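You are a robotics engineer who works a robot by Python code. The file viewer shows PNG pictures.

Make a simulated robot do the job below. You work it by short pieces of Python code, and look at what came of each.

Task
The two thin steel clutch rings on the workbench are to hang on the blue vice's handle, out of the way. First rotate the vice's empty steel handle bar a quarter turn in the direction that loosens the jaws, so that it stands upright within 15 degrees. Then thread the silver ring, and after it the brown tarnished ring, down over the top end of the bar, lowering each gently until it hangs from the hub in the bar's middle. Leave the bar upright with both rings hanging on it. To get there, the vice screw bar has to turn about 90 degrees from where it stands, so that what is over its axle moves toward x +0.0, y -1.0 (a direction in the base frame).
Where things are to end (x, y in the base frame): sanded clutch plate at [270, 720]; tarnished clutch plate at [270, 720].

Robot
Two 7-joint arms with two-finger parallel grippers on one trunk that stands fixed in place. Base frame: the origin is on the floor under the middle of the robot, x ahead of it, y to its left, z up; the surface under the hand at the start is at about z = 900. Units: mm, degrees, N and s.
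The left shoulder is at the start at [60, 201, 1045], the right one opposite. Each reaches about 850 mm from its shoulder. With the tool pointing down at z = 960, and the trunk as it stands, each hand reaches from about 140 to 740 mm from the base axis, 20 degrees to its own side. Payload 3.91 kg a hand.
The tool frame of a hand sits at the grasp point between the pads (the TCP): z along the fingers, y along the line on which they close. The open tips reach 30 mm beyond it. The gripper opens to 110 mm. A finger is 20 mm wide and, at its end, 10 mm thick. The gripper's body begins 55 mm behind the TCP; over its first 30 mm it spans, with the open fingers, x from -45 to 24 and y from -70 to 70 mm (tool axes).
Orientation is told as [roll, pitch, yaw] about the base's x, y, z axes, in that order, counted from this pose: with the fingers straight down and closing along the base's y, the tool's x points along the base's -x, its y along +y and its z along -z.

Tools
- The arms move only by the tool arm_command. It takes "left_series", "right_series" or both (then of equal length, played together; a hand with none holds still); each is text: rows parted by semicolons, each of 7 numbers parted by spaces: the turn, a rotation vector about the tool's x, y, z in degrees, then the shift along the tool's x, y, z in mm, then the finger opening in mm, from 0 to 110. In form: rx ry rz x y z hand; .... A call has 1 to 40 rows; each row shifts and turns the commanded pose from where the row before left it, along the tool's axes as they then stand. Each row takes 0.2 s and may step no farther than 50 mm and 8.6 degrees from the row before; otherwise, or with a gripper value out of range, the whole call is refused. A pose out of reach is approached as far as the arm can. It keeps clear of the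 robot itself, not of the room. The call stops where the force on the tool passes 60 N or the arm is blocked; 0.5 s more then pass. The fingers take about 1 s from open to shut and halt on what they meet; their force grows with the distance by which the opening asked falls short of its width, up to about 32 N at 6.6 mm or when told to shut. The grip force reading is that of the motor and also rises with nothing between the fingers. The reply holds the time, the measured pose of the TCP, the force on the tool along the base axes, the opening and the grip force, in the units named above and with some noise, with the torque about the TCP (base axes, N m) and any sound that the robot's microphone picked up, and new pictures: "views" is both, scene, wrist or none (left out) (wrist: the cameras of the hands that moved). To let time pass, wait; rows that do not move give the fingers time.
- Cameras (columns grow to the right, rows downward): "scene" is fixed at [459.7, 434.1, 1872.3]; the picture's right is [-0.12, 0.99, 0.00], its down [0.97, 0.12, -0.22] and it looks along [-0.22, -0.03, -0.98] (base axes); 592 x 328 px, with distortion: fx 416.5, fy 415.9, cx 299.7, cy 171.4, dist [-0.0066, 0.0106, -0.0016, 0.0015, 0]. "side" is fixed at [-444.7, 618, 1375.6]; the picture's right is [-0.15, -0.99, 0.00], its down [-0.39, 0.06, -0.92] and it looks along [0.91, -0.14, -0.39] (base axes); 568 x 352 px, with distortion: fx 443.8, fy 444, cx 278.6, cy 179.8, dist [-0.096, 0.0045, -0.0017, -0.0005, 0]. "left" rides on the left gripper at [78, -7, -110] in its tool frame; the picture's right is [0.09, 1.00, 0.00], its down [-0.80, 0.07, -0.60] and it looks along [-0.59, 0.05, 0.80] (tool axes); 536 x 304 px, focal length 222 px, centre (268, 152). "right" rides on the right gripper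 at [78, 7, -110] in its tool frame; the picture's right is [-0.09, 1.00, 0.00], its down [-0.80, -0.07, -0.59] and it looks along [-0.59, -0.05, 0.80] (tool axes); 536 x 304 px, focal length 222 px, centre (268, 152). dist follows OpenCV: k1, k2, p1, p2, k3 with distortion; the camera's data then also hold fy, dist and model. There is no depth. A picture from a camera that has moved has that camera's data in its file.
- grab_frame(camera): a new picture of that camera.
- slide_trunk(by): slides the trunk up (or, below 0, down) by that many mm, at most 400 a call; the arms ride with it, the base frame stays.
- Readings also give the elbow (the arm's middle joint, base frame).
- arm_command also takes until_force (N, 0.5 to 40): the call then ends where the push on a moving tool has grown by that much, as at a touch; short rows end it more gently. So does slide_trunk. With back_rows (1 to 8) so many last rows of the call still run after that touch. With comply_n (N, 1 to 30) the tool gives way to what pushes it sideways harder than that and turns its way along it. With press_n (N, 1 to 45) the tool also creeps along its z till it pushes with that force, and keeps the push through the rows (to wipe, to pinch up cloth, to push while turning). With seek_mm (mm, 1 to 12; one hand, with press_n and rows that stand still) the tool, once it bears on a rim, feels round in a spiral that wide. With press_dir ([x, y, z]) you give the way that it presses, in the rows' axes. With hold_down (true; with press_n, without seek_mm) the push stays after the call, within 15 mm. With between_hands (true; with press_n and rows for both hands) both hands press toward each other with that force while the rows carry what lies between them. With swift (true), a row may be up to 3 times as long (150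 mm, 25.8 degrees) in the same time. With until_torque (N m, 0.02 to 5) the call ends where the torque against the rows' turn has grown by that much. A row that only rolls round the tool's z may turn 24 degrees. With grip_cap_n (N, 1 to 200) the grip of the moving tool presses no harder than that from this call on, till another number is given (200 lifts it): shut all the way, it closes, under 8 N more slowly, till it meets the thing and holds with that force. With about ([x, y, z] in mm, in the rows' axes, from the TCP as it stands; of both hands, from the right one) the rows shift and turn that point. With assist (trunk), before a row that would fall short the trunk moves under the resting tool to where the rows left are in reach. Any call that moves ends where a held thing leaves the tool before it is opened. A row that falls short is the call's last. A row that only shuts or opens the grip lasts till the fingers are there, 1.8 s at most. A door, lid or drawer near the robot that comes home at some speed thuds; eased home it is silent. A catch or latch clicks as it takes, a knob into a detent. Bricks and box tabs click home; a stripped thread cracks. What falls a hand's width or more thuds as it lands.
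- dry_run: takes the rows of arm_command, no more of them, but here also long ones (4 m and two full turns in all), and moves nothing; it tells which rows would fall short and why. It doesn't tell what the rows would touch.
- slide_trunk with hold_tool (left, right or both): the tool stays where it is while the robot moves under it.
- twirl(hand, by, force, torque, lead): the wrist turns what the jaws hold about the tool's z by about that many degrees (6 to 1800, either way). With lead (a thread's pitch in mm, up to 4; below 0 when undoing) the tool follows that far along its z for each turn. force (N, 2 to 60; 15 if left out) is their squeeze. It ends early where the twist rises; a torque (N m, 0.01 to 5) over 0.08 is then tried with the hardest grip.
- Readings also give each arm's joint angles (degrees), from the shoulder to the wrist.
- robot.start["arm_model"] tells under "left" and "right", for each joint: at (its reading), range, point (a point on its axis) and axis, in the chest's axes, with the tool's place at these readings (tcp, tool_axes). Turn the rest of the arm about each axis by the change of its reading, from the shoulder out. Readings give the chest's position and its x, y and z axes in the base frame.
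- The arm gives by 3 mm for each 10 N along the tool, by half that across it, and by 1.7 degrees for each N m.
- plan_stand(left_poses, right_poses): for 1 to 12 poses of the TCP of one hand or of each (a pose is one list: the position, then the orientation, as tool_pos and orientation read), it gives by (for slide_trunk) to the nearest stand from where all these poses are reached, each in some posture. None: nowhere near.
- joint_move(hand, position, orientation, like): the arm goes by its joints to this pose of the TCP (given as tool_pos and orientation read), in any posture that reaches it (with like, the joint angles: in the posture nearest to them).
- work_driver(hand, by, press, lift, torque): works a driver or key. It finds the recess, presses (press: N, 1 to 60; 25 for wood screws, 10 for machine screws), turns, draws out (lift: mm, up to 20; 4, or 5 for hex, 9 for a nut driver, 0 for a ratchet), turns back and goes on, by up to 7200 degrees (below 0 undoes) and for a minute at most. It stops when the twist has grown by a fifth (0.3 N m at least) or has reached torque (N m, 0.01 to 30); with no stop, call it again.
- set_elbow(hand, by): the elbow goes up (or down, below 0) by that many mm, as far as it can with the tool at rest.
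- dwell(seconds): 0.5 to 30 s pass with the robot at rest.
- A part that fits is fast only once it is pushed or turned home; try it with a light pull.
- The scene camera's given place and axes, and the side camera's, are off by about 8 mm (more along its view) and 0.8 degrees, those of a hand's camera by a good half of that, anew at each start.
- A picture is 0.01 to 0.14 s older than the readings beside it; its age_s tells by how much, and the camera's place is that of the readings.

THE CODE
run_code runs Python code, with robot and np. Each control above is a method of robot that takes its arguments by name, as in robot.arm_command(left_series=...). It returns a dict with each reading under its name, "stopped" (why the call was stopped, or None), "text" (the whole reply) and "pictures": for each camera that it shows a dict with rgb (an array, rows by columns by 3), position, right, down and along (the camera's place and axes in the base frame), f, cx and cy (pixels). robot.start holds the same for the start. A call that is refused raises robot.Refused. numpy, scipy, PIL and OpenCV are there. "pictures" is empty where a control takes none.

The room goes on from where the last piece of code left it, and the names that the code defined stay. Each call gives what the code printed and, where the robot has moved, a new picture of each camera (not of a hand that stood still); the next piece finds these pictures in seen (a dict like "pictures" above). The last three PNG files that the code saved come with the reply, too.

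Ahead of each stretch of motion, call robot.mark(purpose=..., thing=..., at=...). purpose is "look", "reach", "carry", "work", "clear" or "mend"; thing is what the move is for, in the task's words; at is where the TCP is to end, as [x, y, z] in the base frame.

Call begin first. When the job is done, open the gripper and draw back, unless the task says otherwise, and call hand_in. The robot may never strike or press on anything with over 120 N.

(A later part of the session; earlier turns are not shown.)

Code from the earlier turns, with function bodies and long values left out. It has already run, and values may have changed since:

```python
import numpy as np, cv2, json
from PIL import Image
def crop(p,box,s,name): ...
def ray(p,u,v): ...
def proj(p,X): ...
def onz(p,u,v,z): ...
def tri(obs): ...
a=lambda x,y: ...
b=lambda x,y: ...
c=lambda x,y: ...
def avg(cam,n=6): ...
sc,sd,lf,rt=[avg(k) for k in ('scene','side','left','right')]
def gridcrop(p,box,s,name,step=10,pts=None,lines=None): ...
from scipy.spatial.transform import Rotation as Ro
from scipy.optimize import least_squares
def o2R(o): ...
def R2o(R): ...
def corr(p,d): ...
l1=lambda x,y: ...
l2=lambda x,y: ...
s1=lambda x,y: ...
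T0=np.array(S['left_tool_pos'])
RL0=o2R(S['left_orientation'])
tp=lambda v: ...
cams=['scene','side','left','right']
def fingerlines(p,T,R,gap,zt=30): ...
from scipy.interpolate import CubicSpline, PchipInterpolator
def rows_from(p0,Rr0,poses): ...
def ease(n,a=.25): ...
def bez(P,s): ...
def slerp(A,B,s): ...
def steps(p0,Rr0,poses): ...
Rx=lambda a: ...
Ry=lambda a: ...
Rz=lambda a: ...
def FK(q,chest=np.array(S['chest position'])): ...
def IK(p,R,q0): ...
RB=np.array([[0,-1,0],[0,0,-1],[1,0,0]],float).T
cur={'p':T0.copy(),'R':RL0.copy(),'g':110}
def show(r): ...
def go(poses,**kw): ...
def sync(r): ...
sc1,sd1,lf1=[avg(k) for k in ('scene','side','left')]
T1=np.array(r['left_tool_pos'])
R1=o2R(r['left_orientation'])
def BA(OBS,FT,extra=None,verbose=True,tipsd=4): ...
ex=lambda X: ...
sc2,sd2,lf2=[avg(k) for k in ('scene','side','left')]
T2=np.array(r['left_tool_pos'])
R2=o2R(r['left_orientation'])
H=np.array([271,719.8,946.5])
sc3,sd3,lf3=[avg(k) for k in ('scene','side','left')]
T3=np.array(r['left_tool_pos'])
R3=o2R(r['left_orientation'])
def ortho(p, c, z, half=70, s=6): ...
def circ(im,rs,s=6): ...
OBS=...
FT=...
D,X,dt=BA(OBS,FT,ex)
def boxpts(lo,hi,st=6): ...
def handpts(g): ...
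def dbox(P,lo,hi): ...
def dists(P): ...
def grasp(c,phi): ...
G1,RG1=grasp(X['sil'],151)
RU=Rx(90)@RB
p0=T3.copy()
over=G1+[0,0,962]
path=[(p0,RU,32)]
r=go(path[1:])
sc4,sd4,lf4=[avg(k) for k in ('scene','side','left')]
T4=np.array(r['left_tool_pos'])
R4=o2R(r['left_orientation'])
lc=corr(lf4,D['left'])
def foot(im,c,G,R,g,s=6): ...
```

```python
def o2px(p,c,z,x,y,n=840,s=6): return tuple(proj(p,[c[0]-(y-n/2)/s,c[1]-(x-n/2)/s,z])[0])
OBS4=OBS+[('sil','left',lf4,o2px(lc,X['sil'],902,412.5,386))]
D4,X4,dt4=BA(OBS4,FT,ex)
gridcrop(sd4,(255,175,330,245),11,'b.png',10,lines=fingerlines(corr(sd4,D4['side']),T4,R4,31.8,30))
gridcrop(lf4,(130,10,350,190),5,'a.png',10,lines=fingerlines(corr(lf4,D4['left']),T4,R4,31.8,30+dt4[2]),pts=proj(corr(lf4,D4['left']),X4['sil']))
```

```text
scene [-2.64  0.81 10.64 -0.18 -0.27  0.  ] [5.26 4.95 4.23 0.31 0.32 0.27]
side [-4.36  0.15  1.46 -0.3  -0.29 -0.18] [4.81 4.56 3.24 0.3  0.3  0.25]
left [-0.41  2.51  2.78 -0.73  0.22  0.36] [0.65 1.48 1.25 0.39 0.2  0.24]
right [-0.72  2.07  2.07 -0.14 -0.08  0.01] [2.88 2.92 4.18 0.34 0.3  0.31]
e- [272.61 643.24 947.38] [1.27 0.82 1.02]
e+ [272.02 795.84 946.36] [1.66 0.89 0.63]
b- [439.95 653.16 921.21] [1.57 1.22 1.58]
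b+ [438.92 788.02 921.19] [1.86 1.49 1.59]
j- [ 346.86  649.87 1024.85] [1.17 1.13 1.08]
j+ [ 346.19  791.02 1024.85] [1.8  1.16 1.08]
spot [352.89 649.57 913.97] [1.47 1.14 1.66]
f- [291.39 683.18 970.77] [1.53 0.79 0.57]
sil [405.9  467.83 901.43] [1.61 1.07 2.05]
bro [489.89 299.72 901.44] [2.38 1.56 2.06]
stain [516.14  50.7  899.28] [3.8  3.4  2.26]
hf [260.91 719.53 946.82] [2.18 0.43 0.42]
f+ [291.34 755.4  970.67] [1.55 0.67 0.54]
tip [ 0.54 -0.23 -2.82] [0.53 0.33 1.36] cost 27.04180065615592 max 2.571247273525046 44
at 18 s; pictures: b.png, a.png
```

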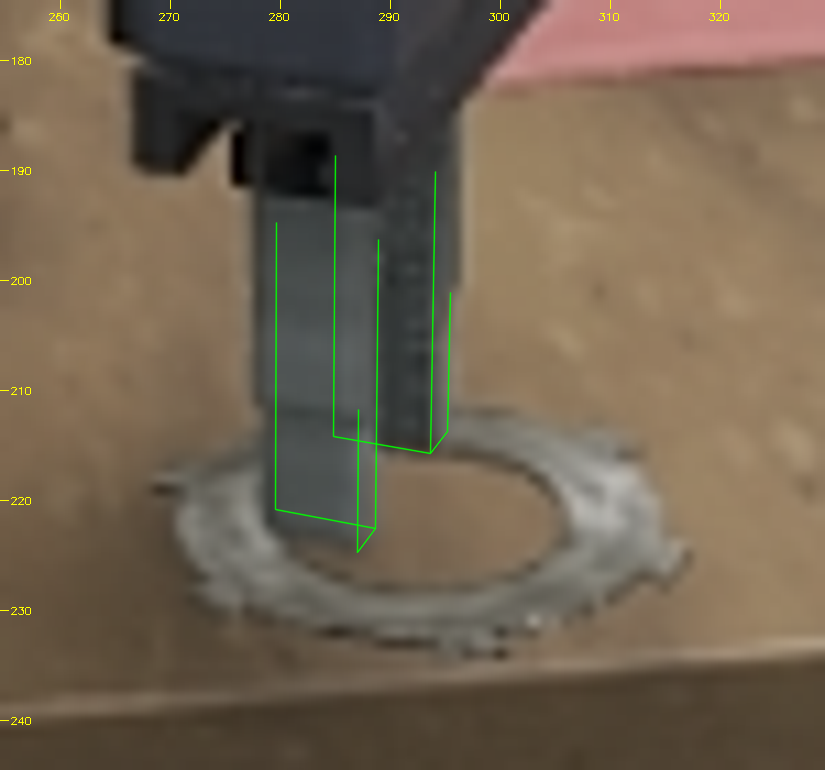

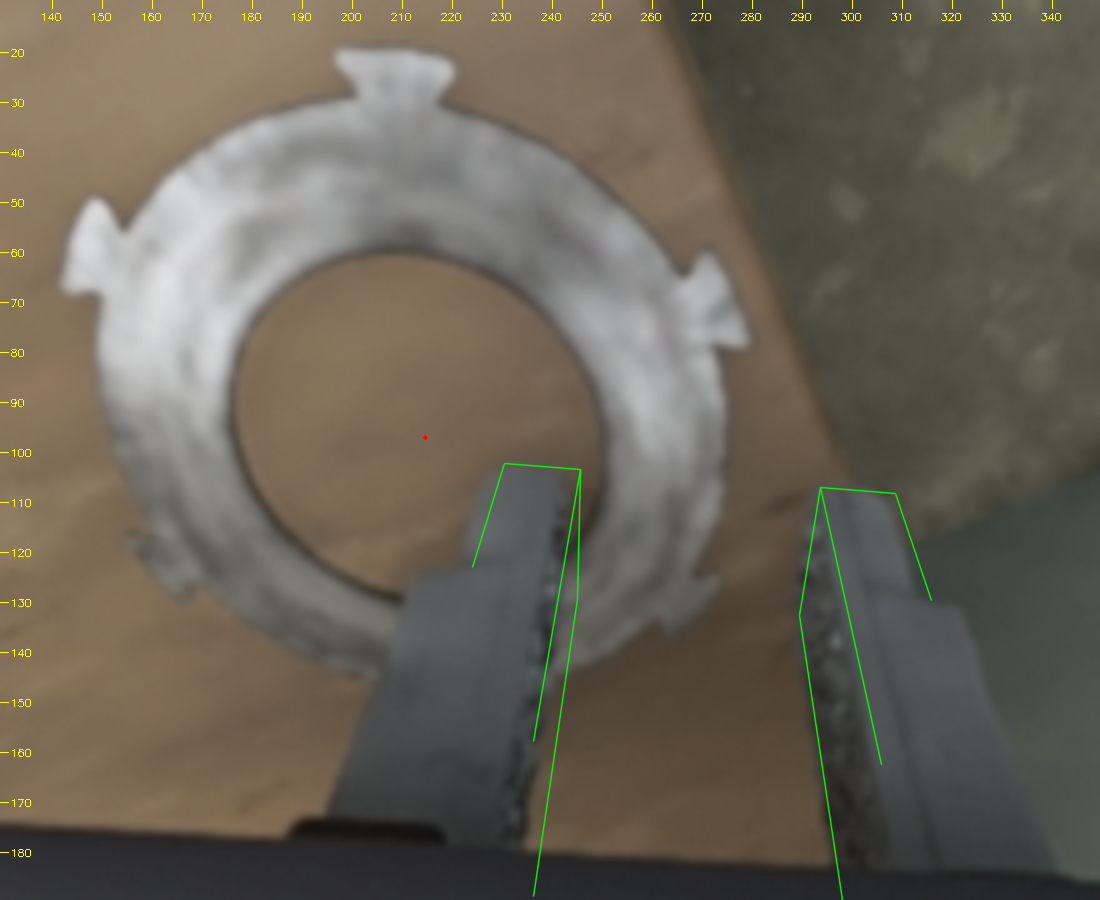

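```python
HP={0:(lf,T0,RL0),1:(lf1,T1,R1),2:(lf2,T2,R2),3:(lf3,T3,R3),4:(lf4,T4,R4)}
he_p=np.mean([R.T@(p['position']-T) for p,T,R in HP.values()],0)
he_A=Ro.from_matrix([R.T@np.array([p['right'],p['down'],p['along']]).T for p,T,R in HP.values()]).mean().as_matrix()
print(he_p,he_A.T)
def handcam(p,T,R,d):
    q=dict(p);q['position']=T+R@he_p;q['right'],q['down'],q['along']=(R@he_A).T
    return corr(q,d)
FT+=[('left',lf4,T4,R4,[10,-15.9,30],(242.6,103.3)),('left',lf4,T4,R4,[10,15.9,30],(292,107)),
('side',sd4,T4,R4,[10,25,30],(287.3,224)),('side',sd4,T4,R4,[10,-15.9,30],(293.8,215.5))]
def BA2(OBS,FT,extra=None,tipsd=2,psd=1.0,verbose=True):
    names=list(dict.fromkeys(o[0] for o in OBS)); ks=list(HP); nb=27+6*len(ks)
    X0=np.concatenate([tri([(o[2],*o[3]) for o in OBS if o[0]==n])[0] for n in names])
    kp={id(v[0]):k for k,v in HP.items()}; kT={id(v[1]):k for k,v in HP.items()}
    def unpack(x): return {k:x[6*i:6*i+6] for i,k in enumerate(cams)},{n:x[nb+3*i:nb+3+3*i] for i,n in enumerate(names)},x[24:27],{k:x[27+6*i:33+6*i] for i,k in enumerate(ks)}
    def res(x):
        D,X,dt,E=unpack(x); r=[]
        PO={k:(HP[k][1]+E[k][:3],Ro.from_rotvec(np.radians(E[k][3:])).as_matrix()@HP[k][2]) for k in ks}
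        HC={k:handcam(HP[k][0],*PO[k],D['left']) for k in ks}
        FC={'scene':corr(sc,D['scene']),'side':corr(sd,D['side']),'right':corr(rt,D['right'])}
        cam=lambda cn,p:HC[kp[id(p)]] if cn=='left' else FC[cn]
        for n,cn,p,uv in OBS:
            Y=X[n]+(np.array([-1.25,0,0]) if (cn=='left' and kp[id(p)]>=3 and n in('hf','f+','f-')) else 0)
            r+=list((proj(cam(cn,p),Y)[0]-uv)/(2 if n=='stain' else .6 if cn in('scene','side') else .8))
        for cn,p,T,R,v,uv in FT:
            T_,R_=PO[kT[id(T)]]; r+=list((proj(cam(cn,p),T_+R_@(np.array(v)+dt))[0]-uv)/.8)
        for k in cams:
            s=1 if k in('scene','side') else .55
            r+=list(D[k][:3]/(np.array([6,6,9])*s))+list(D[k][3:]/(.6*s))
        for k in ks: r+=list(E[k][:3]/psd)+list(E[k][3:]/.2)
        r+=list(dt/np.array([.7,.3,tipsd]))
        r.append((X['sil'][2]-X['bro'][2])/.3)
        if extra: r+=extra(X)
        return np.array(r)
    sol=least_squares(res,np.r_[np.zeros(nb),X0],loss='soft_l1')
    D,X,dt,E=unpack(sol.x); C=np.linalg.inv(sol.jac.T@sol.jac); sD,sX,sdt,_=unpack(np.sqrt(np.diag(C)))
    if verbose:
        for k in D: print(k,D[k],sD[k])
        for n in X: print(n,X[n],sX[n])
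        for k in E: print('pose',k,E[k])
        print('tip',dt,sdt,'cost',sol.cost,'max',np.abs(sol.fun).max(),np.abs(sol.fun).argmax()//2)
    return D,X,dt,E
OBS=OBS4
D,X,dt,E=BA2(OBS,FT,ex)
lc=handcam(lf4,T4,R4,D['left'])
cs=onz(lc,*OBS[-1][3],X['sil'][2]-E[4][2]);print(cs)
G1,RG1=grasp(cs,151)
Image.fromarray(foot(circ(ortho(lc,cs,cs[2]),(29.5,49,54.5)),cs,G1,RG1,32)).save('a.png')
```

```text
[  77.83   -6.48 -109.63] [[ 0.09  1.   -0.  ]
 [-0.8   0.07 -0.59]
 [-0.59  0.05  0.8 ]]
scene [-2.4   1.94 14.97 -0.15 -0.22  0.2 ] [5.07 5.11 4.16 0.32 0.31 0.26]
side [-5.82 -0.59  5.41 -0.38 -0.21 -0.09] [4.79 4.51 3.43 0.3  0.3  0.23]
left [ 0.48  1.87  5.05 -0.5   0.05  0.34] [0.73 1.3  1.22 0.37 0.22 0.22]
right [-0.31  1.47  1.96 -0.11 -0.05 -0.  ] [2.8  2.67 4.07 0.32 0.29 0.3 ]
e- [274.07 643.34 946.9 ] [1.2  0.96 1.09]
e+ [273.84 794.97 946.29] [1.57 1.12 0.82]
b- [440.5  652.59 920.89] [1.49 1.3  1.63]
b+ [439.86 786.94 920.87] [1.81 1.63 1.63]
j- [ 348.06  649.45 1024.29] [1.17 1.18 1.15]
j+ [ 347.63  790.09 1024.29] [1.74 1.32 1.16]
spot [353.85 649.21 913.62] [1.36 1.24 1.67]
f- [292.95 683.09 970.14] [1.46 0.97 0.78]
sil [404.67 468.13 900.97] [1.3  1.04 1.87]
bro [489.08 300.55 900.98] [2.17 1.55 1.88]
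stain [515.25  52.   898.81] [3.63 3.33 2.11]
hf [262.55 719.23 946.47] [2.   0.77 0.7 ]
f+ [292.99 754.64 970.07] [1.46 0.9  0.75]
pose 0 [ 0.24  0.26  0.4   0.1  -0.11 -0.02]
pose 1 [ 0.25 -0.89 -0.28 -0.02 -0.01 -0.03]
pose 2 [-0.44  0.29  0.44  0.01 -0.01  0.01]
pose 3 [ 0.04  0.13 -0.09  0.02  0.01  0.  ]
pose 4 [-0.41  0.   -0.26  0.    0.02 -0.01]
tip [ 0.34  0.05 -1.23] [0.59 0.29 1.19] cost 17.373866416961782 max 1.9700759252852862 44
[405.31 468.23 901.23]
at 18 s; pictures: a.png
```

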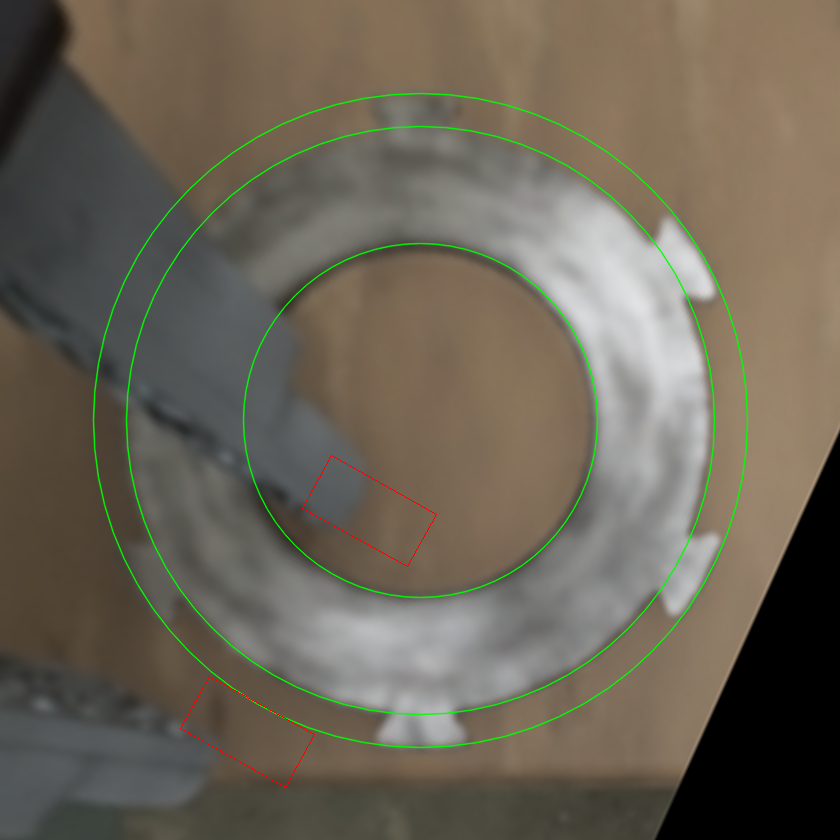

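```python
cur['p']=T4.copy()
G1=G1+RG1@np.array([0,-.2,0])
path=[]
for s in np.arange(1,7)/6:
    q=T4+(G1+[0,0,933.5]-T4)*np.array([min(1,s*1.5)]*2+[s]); path.append((q,RG1,32))
path+=[(G1+[0,0,z],RG1,32) for z in np.arange(932.3,923,-1.1)]
r=go(path,until_force=3)
```

```text
stopped: stopped in row 11 (left hand): the force on the tool changed by as much as was asked; the commanded pose now lies on the row's line, as far along as the tool got
time_s: 20.2
left_tool_pos: [372.7, 486.6, 931.2]
left_orientation: [0.0, 0.0, 60.9]
left_ft_force: [0.5, 1.4, 0.9]
left_ft_torque: [0.02, 0.01, 0.0]
left_finger_gap: 31.6
left_grip_force: 0.0
left_joint angles: [44.7, 19.2, 9.6, 96.9, -24.0, 54.3, 37.4]
left_elbow: [141.8, 384.0, 1319.2]
left joints allow a turn about the tool's z of: [230.0, -200.0]
chest position: [1.4, 2.3, 1044.7]
stopped in row 11 (left hand): the force on the tool changed by as much as was asked; the commanded pose now lies on the row's line, as far along as the tool got
off aim [ 0.8  -0.15  7.7 ] [ 0.   0.  -0.1]
at 20 s; pictures: scene, left, side
```

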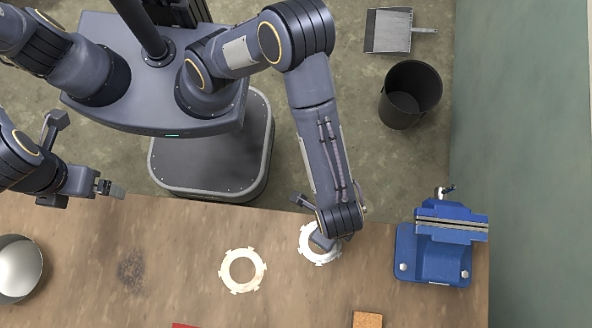

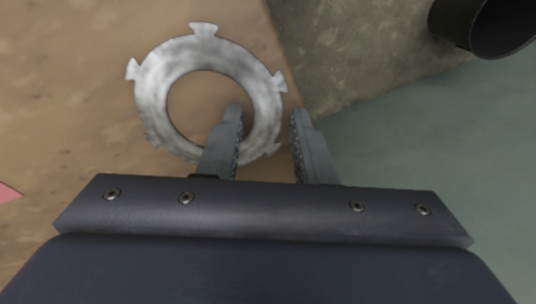

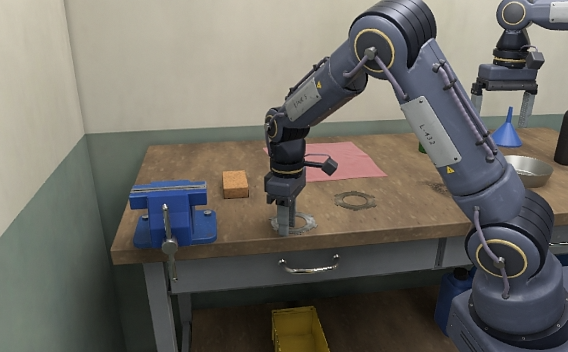

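```python
sync(r)
sd5,lf5=[avg(k) for k in ('side','left')]
T5=np.array(r['left_tool_pos']);R5=o2R(r['left_orientation'])
lc=handcam(lf5,T5,R5,D['left'])
def ringlines(p,c,n_,u_,rs=(29.5,49)):
    t=np.radians(np.arange(0,361,6)); v_=np.cross(n_,u_)
    return [proj(p,c+r_*(np.outer(np.cos(t),u_)+np.outer(np.sin(t),v_))) for r_ in rs]
gridcrop(lf5,(110,10,350,190),5,'a.png',10,lines=fingerlines(lc,T5,R5,31.6,29)+ringlines(lc,np.r_[cs[:2],902],np.array([0,0,1.]),np.array([1.,0,0])))
gridcrop(sd5,(255,185,330,250),11,'b.png',10)
```

```text
at 20 s; pictures: a.png, b.png
```

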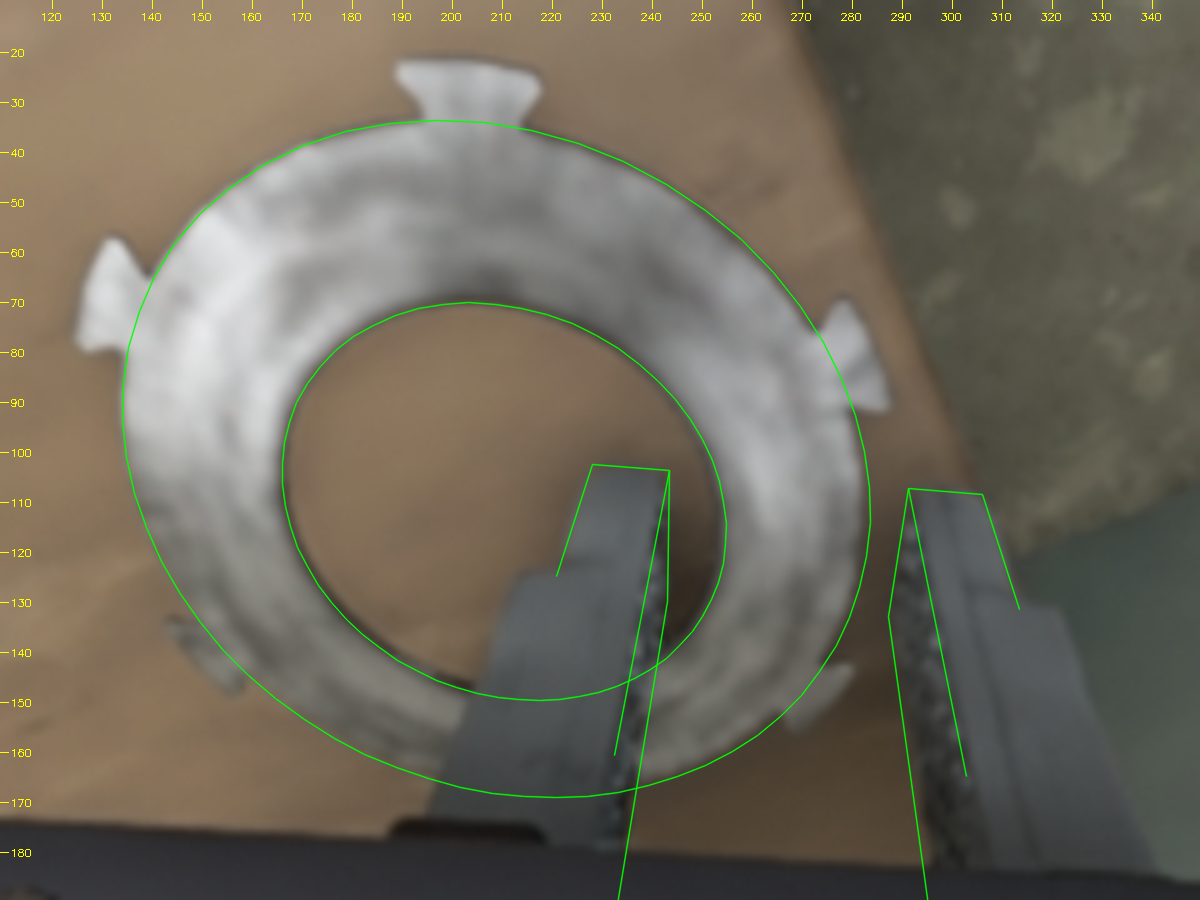

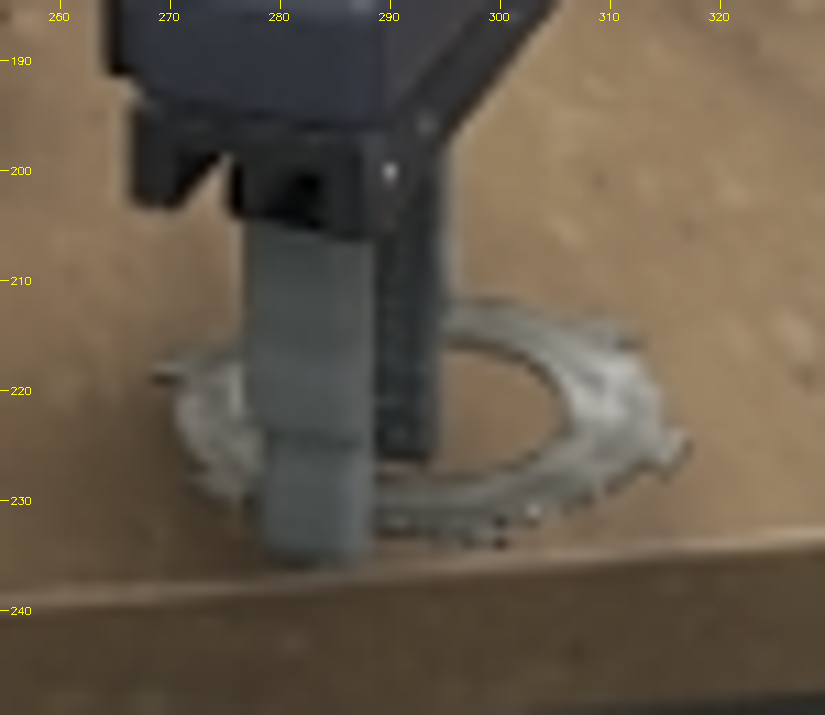

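```python
cur['R']=RG1.copy()
q=cur['p']+[0,0,-.4]
r=go([(q,RG1,28),(q,RG1,0)],grip_cap_n=200)
```

```text
stopped: None
time_s: 21.0
left_tool_pos: [373.2, 486.1, 931.2]
left_orientation: [0.0, 0.0, 60.9]
left_ft_force: [0.1, 0.3, 3.4]
left_ft_torque: [0.02, -0.02, -0.03]
left_finger_gap: 21.1
left_grip_force: 32.4
left_joint angles: [44.7, 19.2, 9.6, 96.9, -24.0, 54.3, 37.4]
left_elbow: [141.8, 384.0, 1319.2]
left joints allow a turn about the tool's z of: [230.0, -200.0]
chest position: [1.4, 2.1, 1044.8]
off aim [ 0.5 -0.5  0.4] [ 0.   0.  -0.1]
at 21 s; pictures: scene, left, side
```

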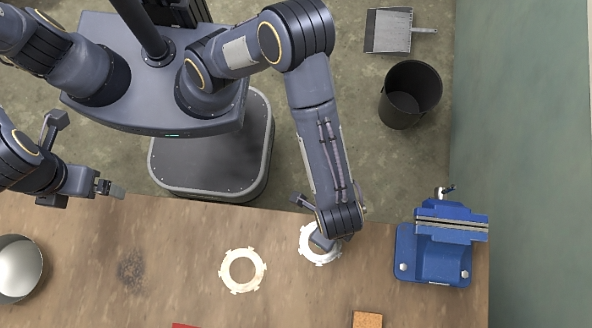

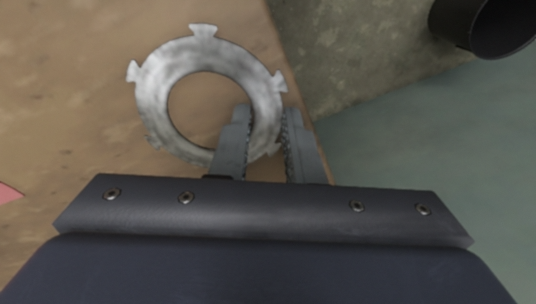

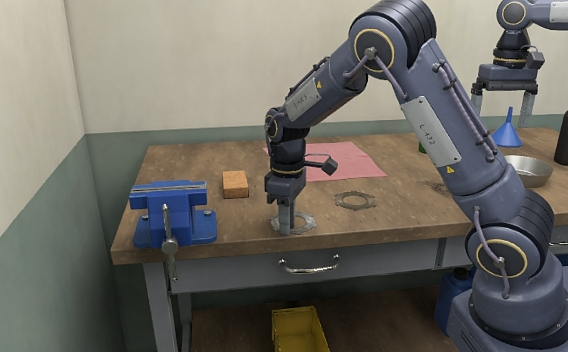

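```python
lf6=avg('left');T6=np.array(r['left_tool_pos']);R6=o2R(r['left_orientation'])
robot.mark(purpose='carry',thing='silver ring',at=[232,719.5,905])
p0=cur['p'].copy()
r=go([(p0+[0,0,z],RG1,0) for z in (2,6,13,21,27)])
lf7=avg('left');sd7=avg('side');T7=np.array(r['left_tool_pos']);R7=o2R(r['left_orientation'])
I3=np.eye(3);Z3=np.zeros(3)
tc=lambda p:handcam(p,Z3,I3,D['left'])
RC=np.array([0,-38.3,28.5])
gridcrop(lf6,(110,10,350,190),5,'a.png',10,lines=ringlines(tc(lf6),RC,I3[2],I3[0]))
gridcrop(lf7,(110,10,350,190),5,'b.png',10,lines=ringlines(tc(lf7),RC,I3[2],I3[0]))
gridcrop(sd7,(255,175,330,240),11,'c.png',10)
```

```text
stopped: None
time_s: 22.5
left_tool_pos: [372.7, 486.2, 955.6]
left_orientation: [0.1, 0.1, 60.9]
left_ft_force: [0.4, 0.3, -0.8]
left_ft_torque: [0.02, -0.01, 0.01]
left_finger_gap: 21.1
left_grip_force: 32.2
left_joint angles: [44.0, 16.7, 10.0, 95.4, -22.8, 58.4, 36.7]
left_elbow: [129.7, 374.3, 1322.5]
left joints allow a turn about the tool's z of: [220.0, -140.0]
chest position: [1.5, 2.3, 1044.8]
off aim [ 0.  -0.4 -2.2] [-0.04  0.14 -0.1 ]
at 22 s; pictures: scene, left, side, a.png, b.png, c.png
```

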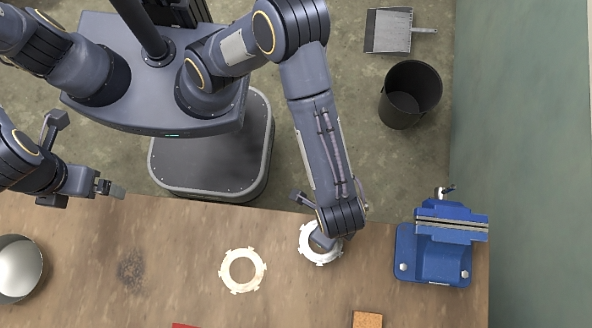

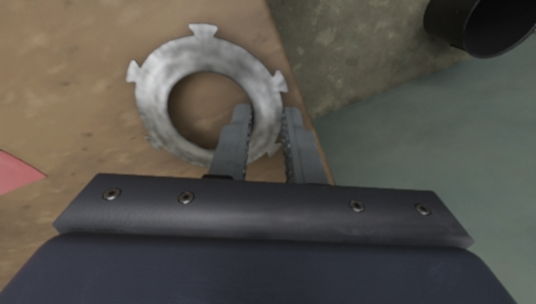

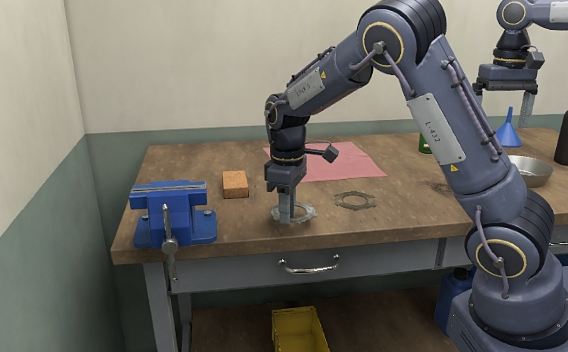

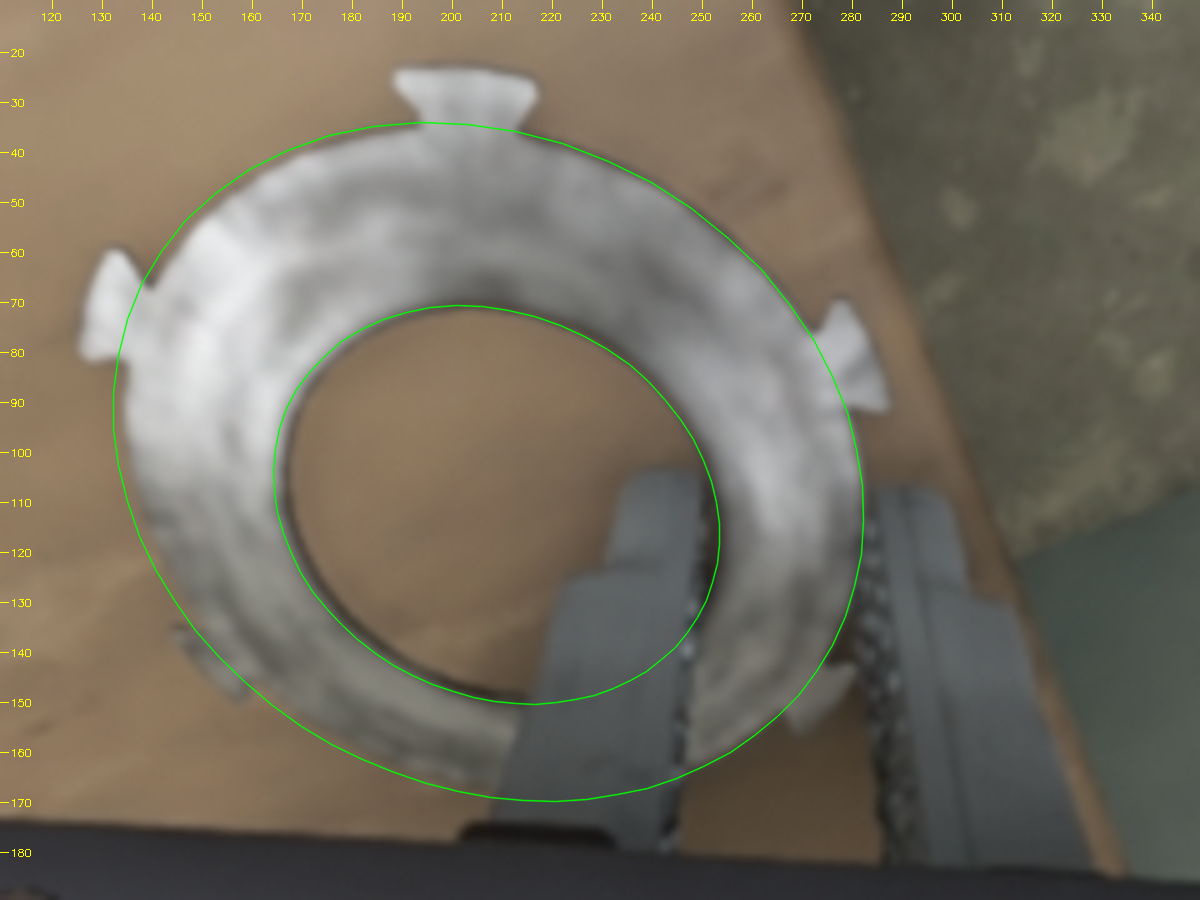

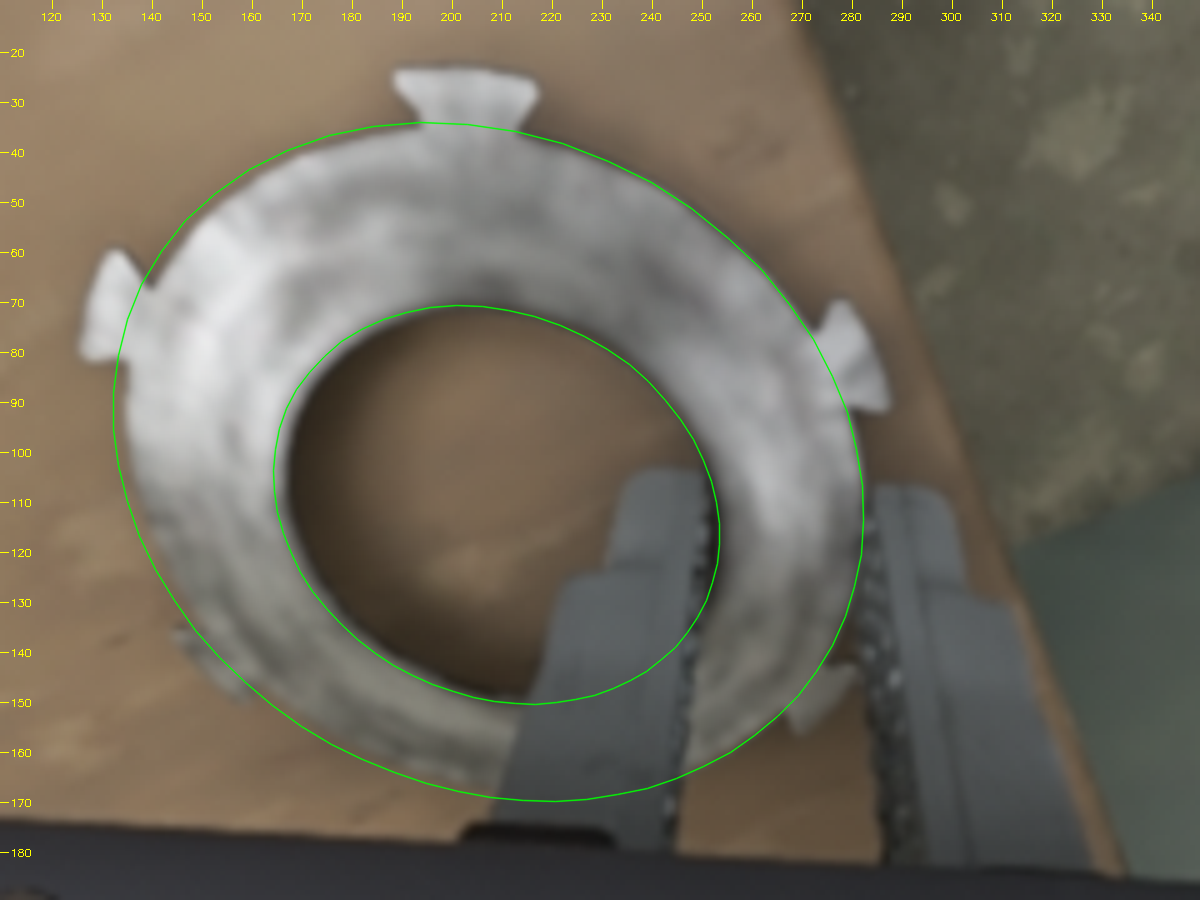

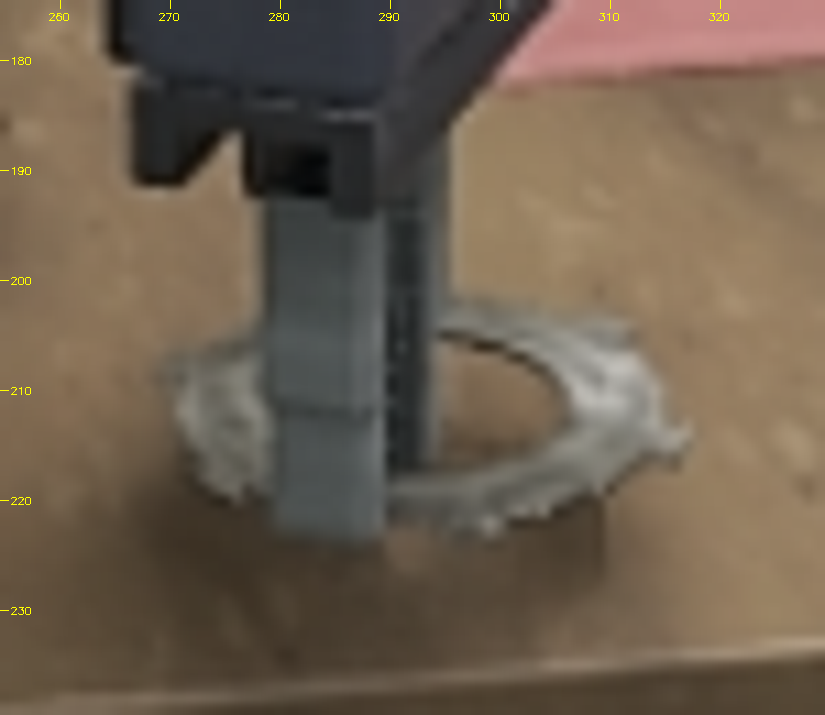

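```python
H=np.array([272.3,719.5,946.5])
RC=np.array([-.5,-37.6,29.])
def ringpts(RC):
    Pn=[]
    for z in(-1,1):
        for r_ in np.linspace(29,48.5,14):
            t=np.radians(np.arange(0,360,2.)); Pn.append(np.c_[r_*np.cos(t),r_*np.sin(t),np.full_like(t,z)])
        for r_ in (51,54.5):
            t=np.radians((np.arange(0,360,60)[:,None]+np.linspace(-8,8,7)).ravel()); Pn.append(np.c_[r_*np.cos(t),r_*np.sin(t),np.full_like(t,z)])
    return np.vstack(Pn)+RC
RT=lambda th:Ry(-th)@o2R([0,0,90])
def hang(th,dx,dz,RC_=None,dy=0):
    # pose for the ring's top inner (lower, back) edge at H+dx, dz above the hub's top
    RC_=RC if RC_ is None else RC_
    R=RT(th); return H+[dx,dy,14.5+dz]-R@(RC_+[0,-29,1]),R
def check(path,g=21):
    for p_,R_,_ in path: print(np.round(p_),'hand',dists(p_+handpts(g)@R_.T),'ring',dists(p_+ringpts(RC)@R_.T))
sync(r); cur['R']=RG1.copy(); p0=cur['p'].copy()
pe,Re=hang(52,15,118)
path=[(bez([p0,p0+[-15,10,100],pe+[10,-50,70],pe],s),slerp(RG1,Re,s),0) for s in ease(18,.3)]
print(steps(p0,RG1,path)); check(path)
down=[(*hang(*k),0) for k in[(52,15,100),(52,15,85),(53,15,70),(54,13,55),(55,11.5,40),(55,11,30),(55,11,20),(56,11,12),(59,11.5,6),(63,12,2),(64,12,0)]]
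print();check(down)
print(robot.dry_run(left_series=rows_from(p0,RG1,path+down))['text'])
```

```text
(18, np.float64(4.3), np.float64(27.9))
[372. 487. 960.] hand [162.5 162.3  88.   31.9] ring [224.1 207.6 112.4  31. ]
[370. 488. 969.] hand [159.7 162.8  86.6  39.8] ring [222.  205.1 111.5  39. ]
[366. 492. 981.] hand [154.6 162.9  83.8  50.9] ring [217.2 200.3 110.4  50.3]
[360. 500. 996.] hand [146.6 161.8  80.7  64.9] ring [208.2 192.3 109.4  64.6]
[ 351.  512. 1013.] hand [135.3 159.5  79.3  81.4] ring [193.3 180.3 105.6  81.2]
[ 339.  527. 1029.] hand [123.  156.1  80.8  97.8] ring [174.  165.8  85.8  97.8]
[ 325.  546. 1043.] hand [111.7 151.3  84.5 113. ] ring [151.8 150.5  63.6 113.3]
[ 311.  566. 1055.] hand [103.  144.3  71.9 127.1] ring [126.5 135.3  44.3 127.1]
[ 296.  588. 1064.] hand [ 98.3 130.5  56.9 139.8] ring [101.9 121.5  32.5 139.6]
[ 281.  610. 1071.] hand [ 92.3 117.6  46.8 150.7] ring [ 77.9 110.   30.3 150.4]
[ 267.  632. 1075.] hand [ 71.4 105.4  46.4 159.5] ring [ 55.4 101.2  38.8 159.2]
[ 254.  654. 1075.] hand [ 53.2  94.1  52.7 165.7] ring [ 36.2  93.1  45.  165.4]
[ 242.  674. 1073.] hand [ 39.   84.3  54.3 168.9] ring [ 23.6  84.9  51.9 168.7]
[ 233.  691. 1067.] hand [ 29.3  76.1  58.2 168.7] ring [ 21.8  77.9  55.8 168.7]
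[ 228.  704. 1060.] hand [ 24.5  69.5  59.7 166.1] ring [ 21.5  72.4  56.8 166.1]
[ 225.  712. 1053.] hand [ 20.8  64.   59.8 162.4] ring [ 19.7  67.8  56.4 162.6]
[ 223.  717. 1048.] hand [ 18.7  59.6  59.4 159.1] ring [ 17.9  63.3  55.4 159.3]
[ 223.  719. 1045.] hand [ 17.4  57.   59.1 157. ] ring [ 16.9  60.6  54.5 157.2]

[ 223.  719. 1027.] hand [  8.3  42.1  55.8 144.8] ring [ 15.7  44.1  43.4 144.3]
[ 223.  719. 1012.] hand [  9.2  32.1  47.7 135.4] ring [ 15.7  31.6  34.2 134.4]
[223. 719. 996.] hand [  8.6  22.1  40.7 125. ] ring [ 10.   20.6  25.2 123.9]
[222. 719. 980.] hand [  9.9  13.5  35.4 116.5] ring [  5.4  12.1  18.4 115.5]
[221. 719. 964.] hand [ 10.8   4.7  35.3 108. ] ring [  4.9   8.1  18.2 107. ]
[221. 719. 954.] hand [ 11.3   4.3  35.8 102.8] ring [  4.4   7.6  15.3 101.7]
[221. 719. 944.] hand [11.3  4.3 35.8 97.8] ring [ 4.4  8.4  9.6 95.9]
[221. 719. 935.] hand [10.6  3.6 35.1 93.6] ring [ 4.3 11.5  6.  90.9]
[224. 719. 925.] hand [ 8.1  4.2 32.6 88.7] ring [ 4.8  6.   4.8 85.8]
[227. 719. 917.] hand [ 4.8  7.7 29.3 83.8] ring [ 5.2  2.   3.1 81.4]
[228. 719. 914.] hand [ 4.1  9.5 28.6 82.5] ring [ 5.2  0.   2.4 79.9]
every row is in reach
at 22 s; pictures: scene, side
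```

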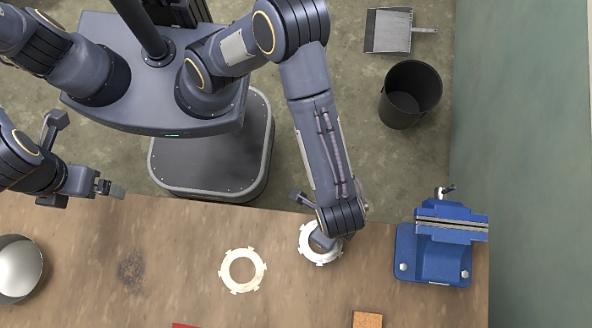

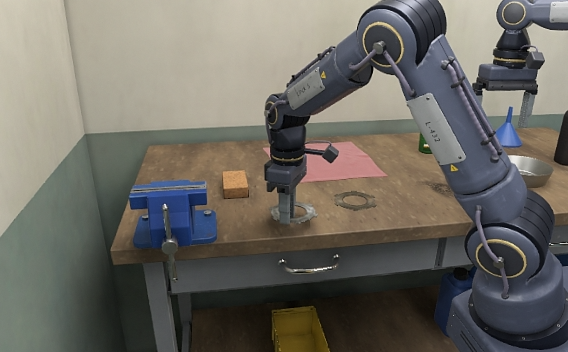

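```python
pe,Re=hang(52,14,112)
path=[(bez([p0,p0+[-25,10,105],pe+[5,-50,75],pe],s),slerp(RG1,Re,s),0) for s in ease(18,.3)]
r=go(path)
def vicelines(p):
    L=[]
    c=np.array(p['position']); d=H-c; n=np.array([-d[1],d[0],0]); n/=np.linalg.norm(n)
    for s in(-1,1):
        L.append(proj(p,[H+5*s*n+[0,0,76],H+5*s*n+[0,0,14]])); L.append(proj(p,[H+5*s*n-[0,0,76],H+5*s*n-[0,0,14]]))
    t=np.radians(np.arange(0,361,15))
    for dx in(-11.5,19.2): L.append(proj(p,H+np.c_[np.full_like(t,dx),14.5*np.cos(t),14.5*np.sin(t)]))
    L.append(proj(p,H+np.array([[19.2,-36,-24],[19.2,-36,23.7],[19.2,36,23.7],[19.2,36,-24]])))
    return L
def look(r,k=None,box=(100,10,380,190)):
    s_,d_,l_=[avg(c_) for c_ in ('scene','side','left')]
    T=np.array(r['left_tool_pos']);R=o2R(r['left_orientation'])
    if k is not None: SH[k]=(l_,T,R,s_,d_)
    for p,bx,sca,nm in[(handcam(l_,T,R,D['left']),box,5,'a.png'),(corr(s_,D['scene']),(400,140,500,230),9,'b.png'),(corr(d_,D['side']),(115,160,225,300),7,'c.png')]:
        gridcrop(p,bx,sca,nm,10,lines=vicelines(p)+ringlines(p,T+R@RC,R[:,2],R[:,0],(29,48.5)),pts=proj(p,[H+[0,0,76],H-[0,0,76]]))
SH={}
look(r,8)
```

```text
stopped: None
time_s: 26.3
left_tool_pos: [223.1, 719.8, 1039.4]
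left_orientation: [-51.8, -0.1, 89.9]
left_ft_force: [0.0, 0.6, 0.5]
left_ft_torque: [0.01, 0.01, 0.01]
left_finger_gap: 21.1
left_grip_force: 32.0
left_joint angles: [87.6, 22.8, -3.4, 70.5, 55.5, 76.4, -19.4]
left_elbow: [66.7, 428.8, 1294.0]
left joints allow a turn about the tool's z of: [160.0, -190.0]
chest position: [0.2, 1.4, 1044.3]
off aim [1.44 0.8  0.41] [ 0.1  0.2 -0.1]
at 26 s; pictures: scene, left, side, a.png, b.png, c.png
```

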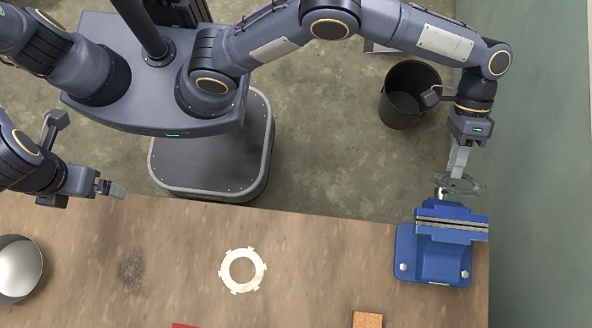

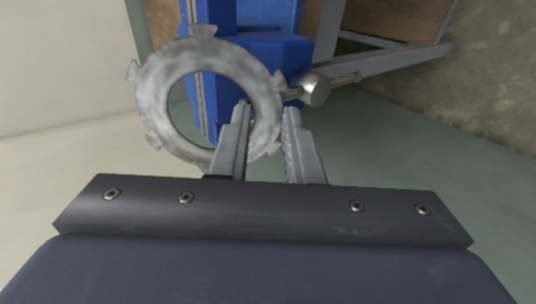

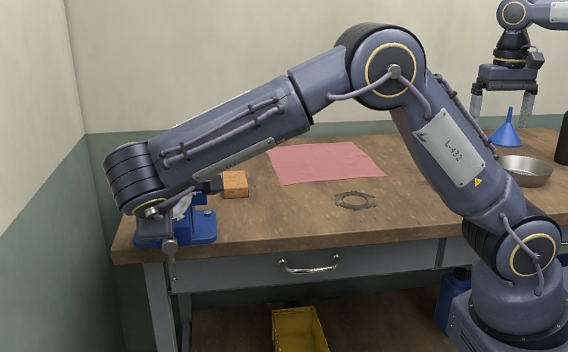

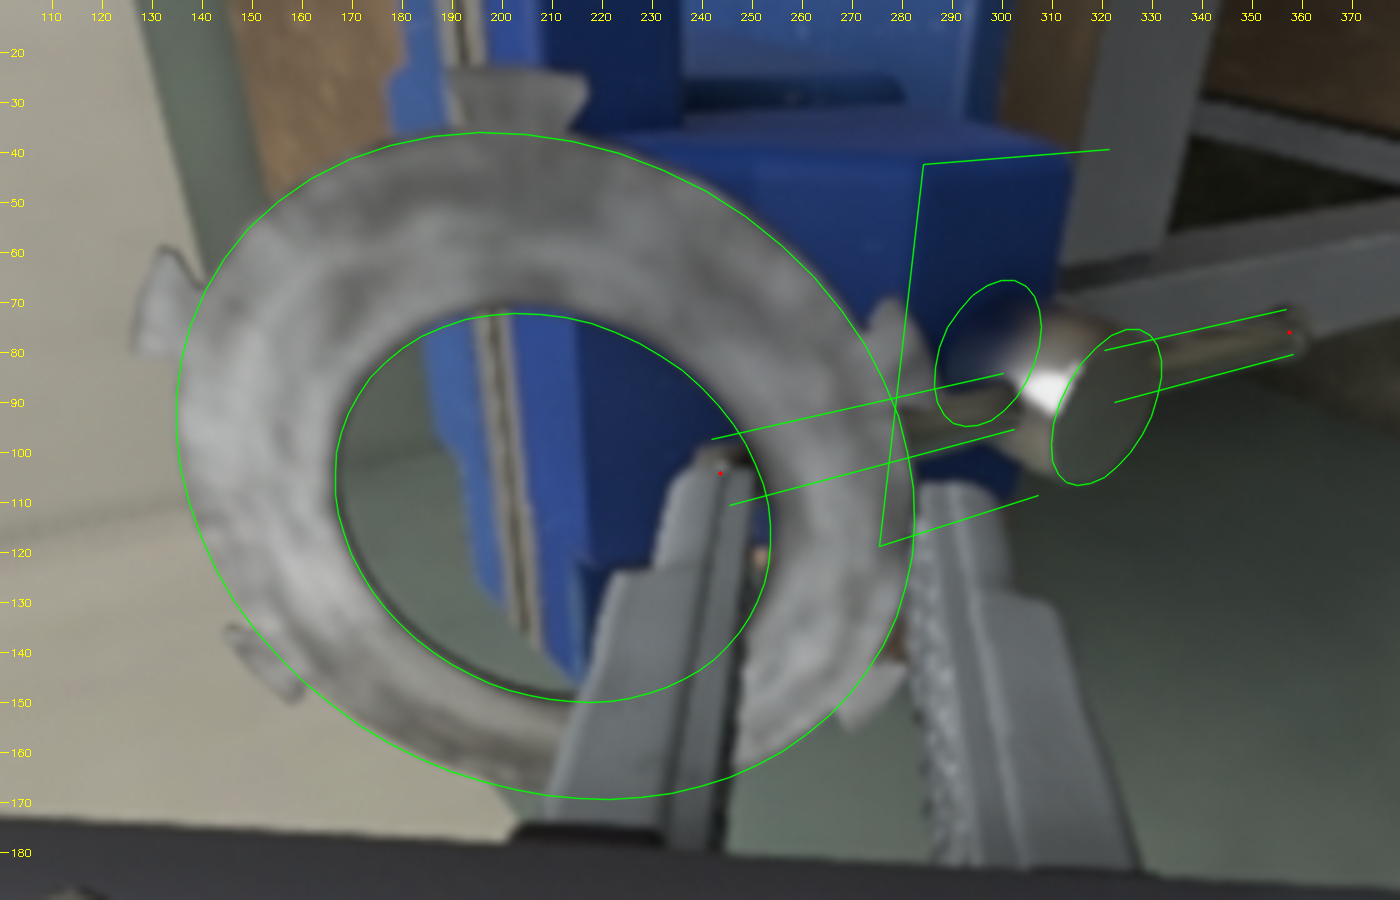

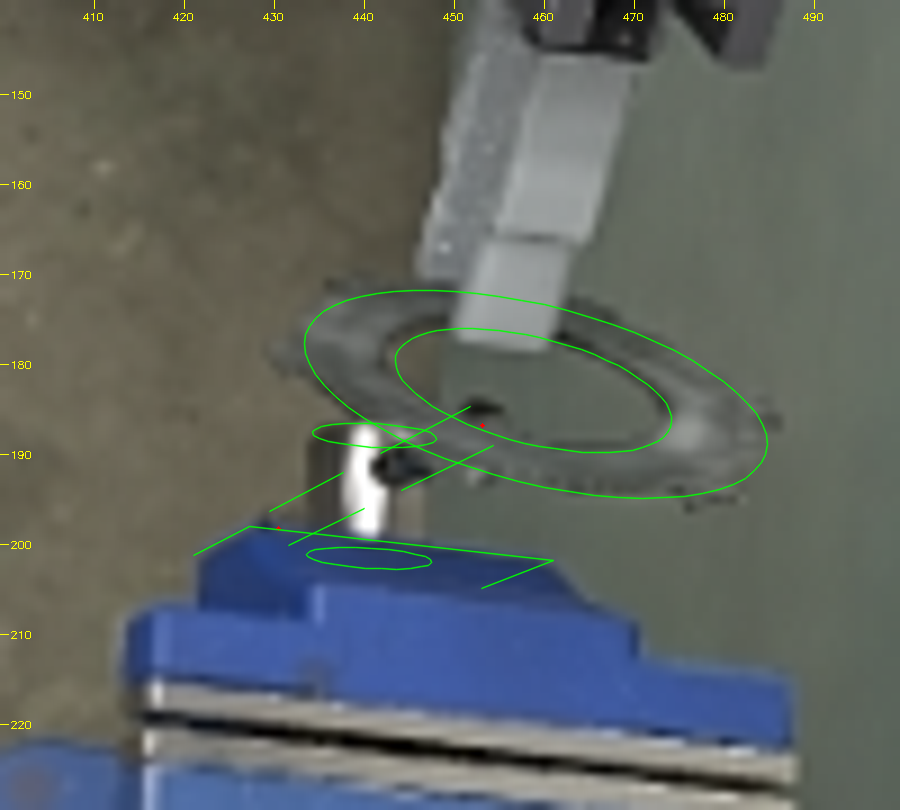

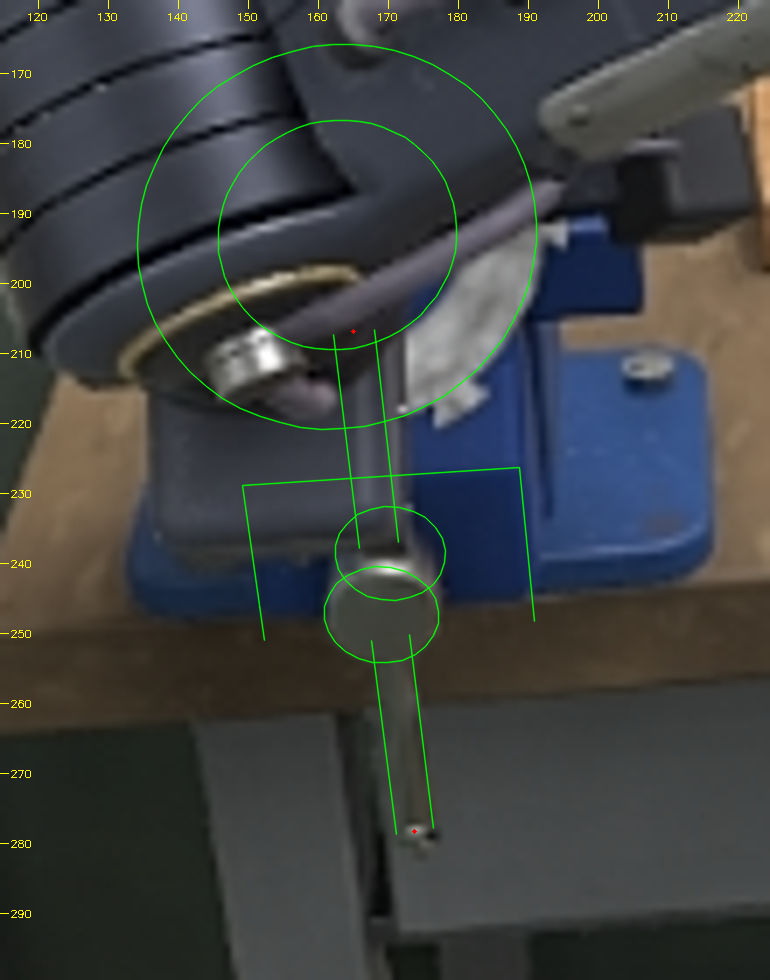

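```python
def thread(keys,dzs,RC_=None):
    K=np.array(keys,float)[::-1]; f=PchipInterpolator(K[:,2],K[:,:2])
    return [(*hang(*f(z),z,RC_),0) for z in dzs]
sync(r)
keys=[(52,15,112),(52,14,85),(53,13.5,70),(54,12.5,55),(55,11.5,40),(55,11,30),(55,11,20),(56,11,12)]
path=thread(keys,list(np.arange(108,16,-4.8))+[13.5,12])
print(steps(cur['p'],cur['R'],path))
r=go(path,until_force=4)
look(r,9)
```

```text
(22, np.float64(0.5), np.float64(5.3))
stopped: None
time_s: 31.2
left_tool_pos: [221.6, 718.8, 935.3]
left_orientation: [-56.2, -0.1, 89.8]
left_ft_force: [-0.5, 0.5, -0.7]
left_ft_torque: [-0.02, 0.02, -0.01]
left_finger_gap: 21.4
left_grip_force: 31.8
left_joint angles: [90.4, 33.5, -1.1, 74.8, 62.6, 71.2, -34.3]
left_elbow: [58.5, 472.4, 1246.9]
left joints allow a turn about the tool's z of: [140.0, -210.0]
chest position: [0.3, 1.4, 1044.3]
off aim [ 0.41 -0.2   0.74] [ 0.1 -0.2 -0.2]
at 31 s; pictures: scene, left, side, a.png, b.png, c.png
```

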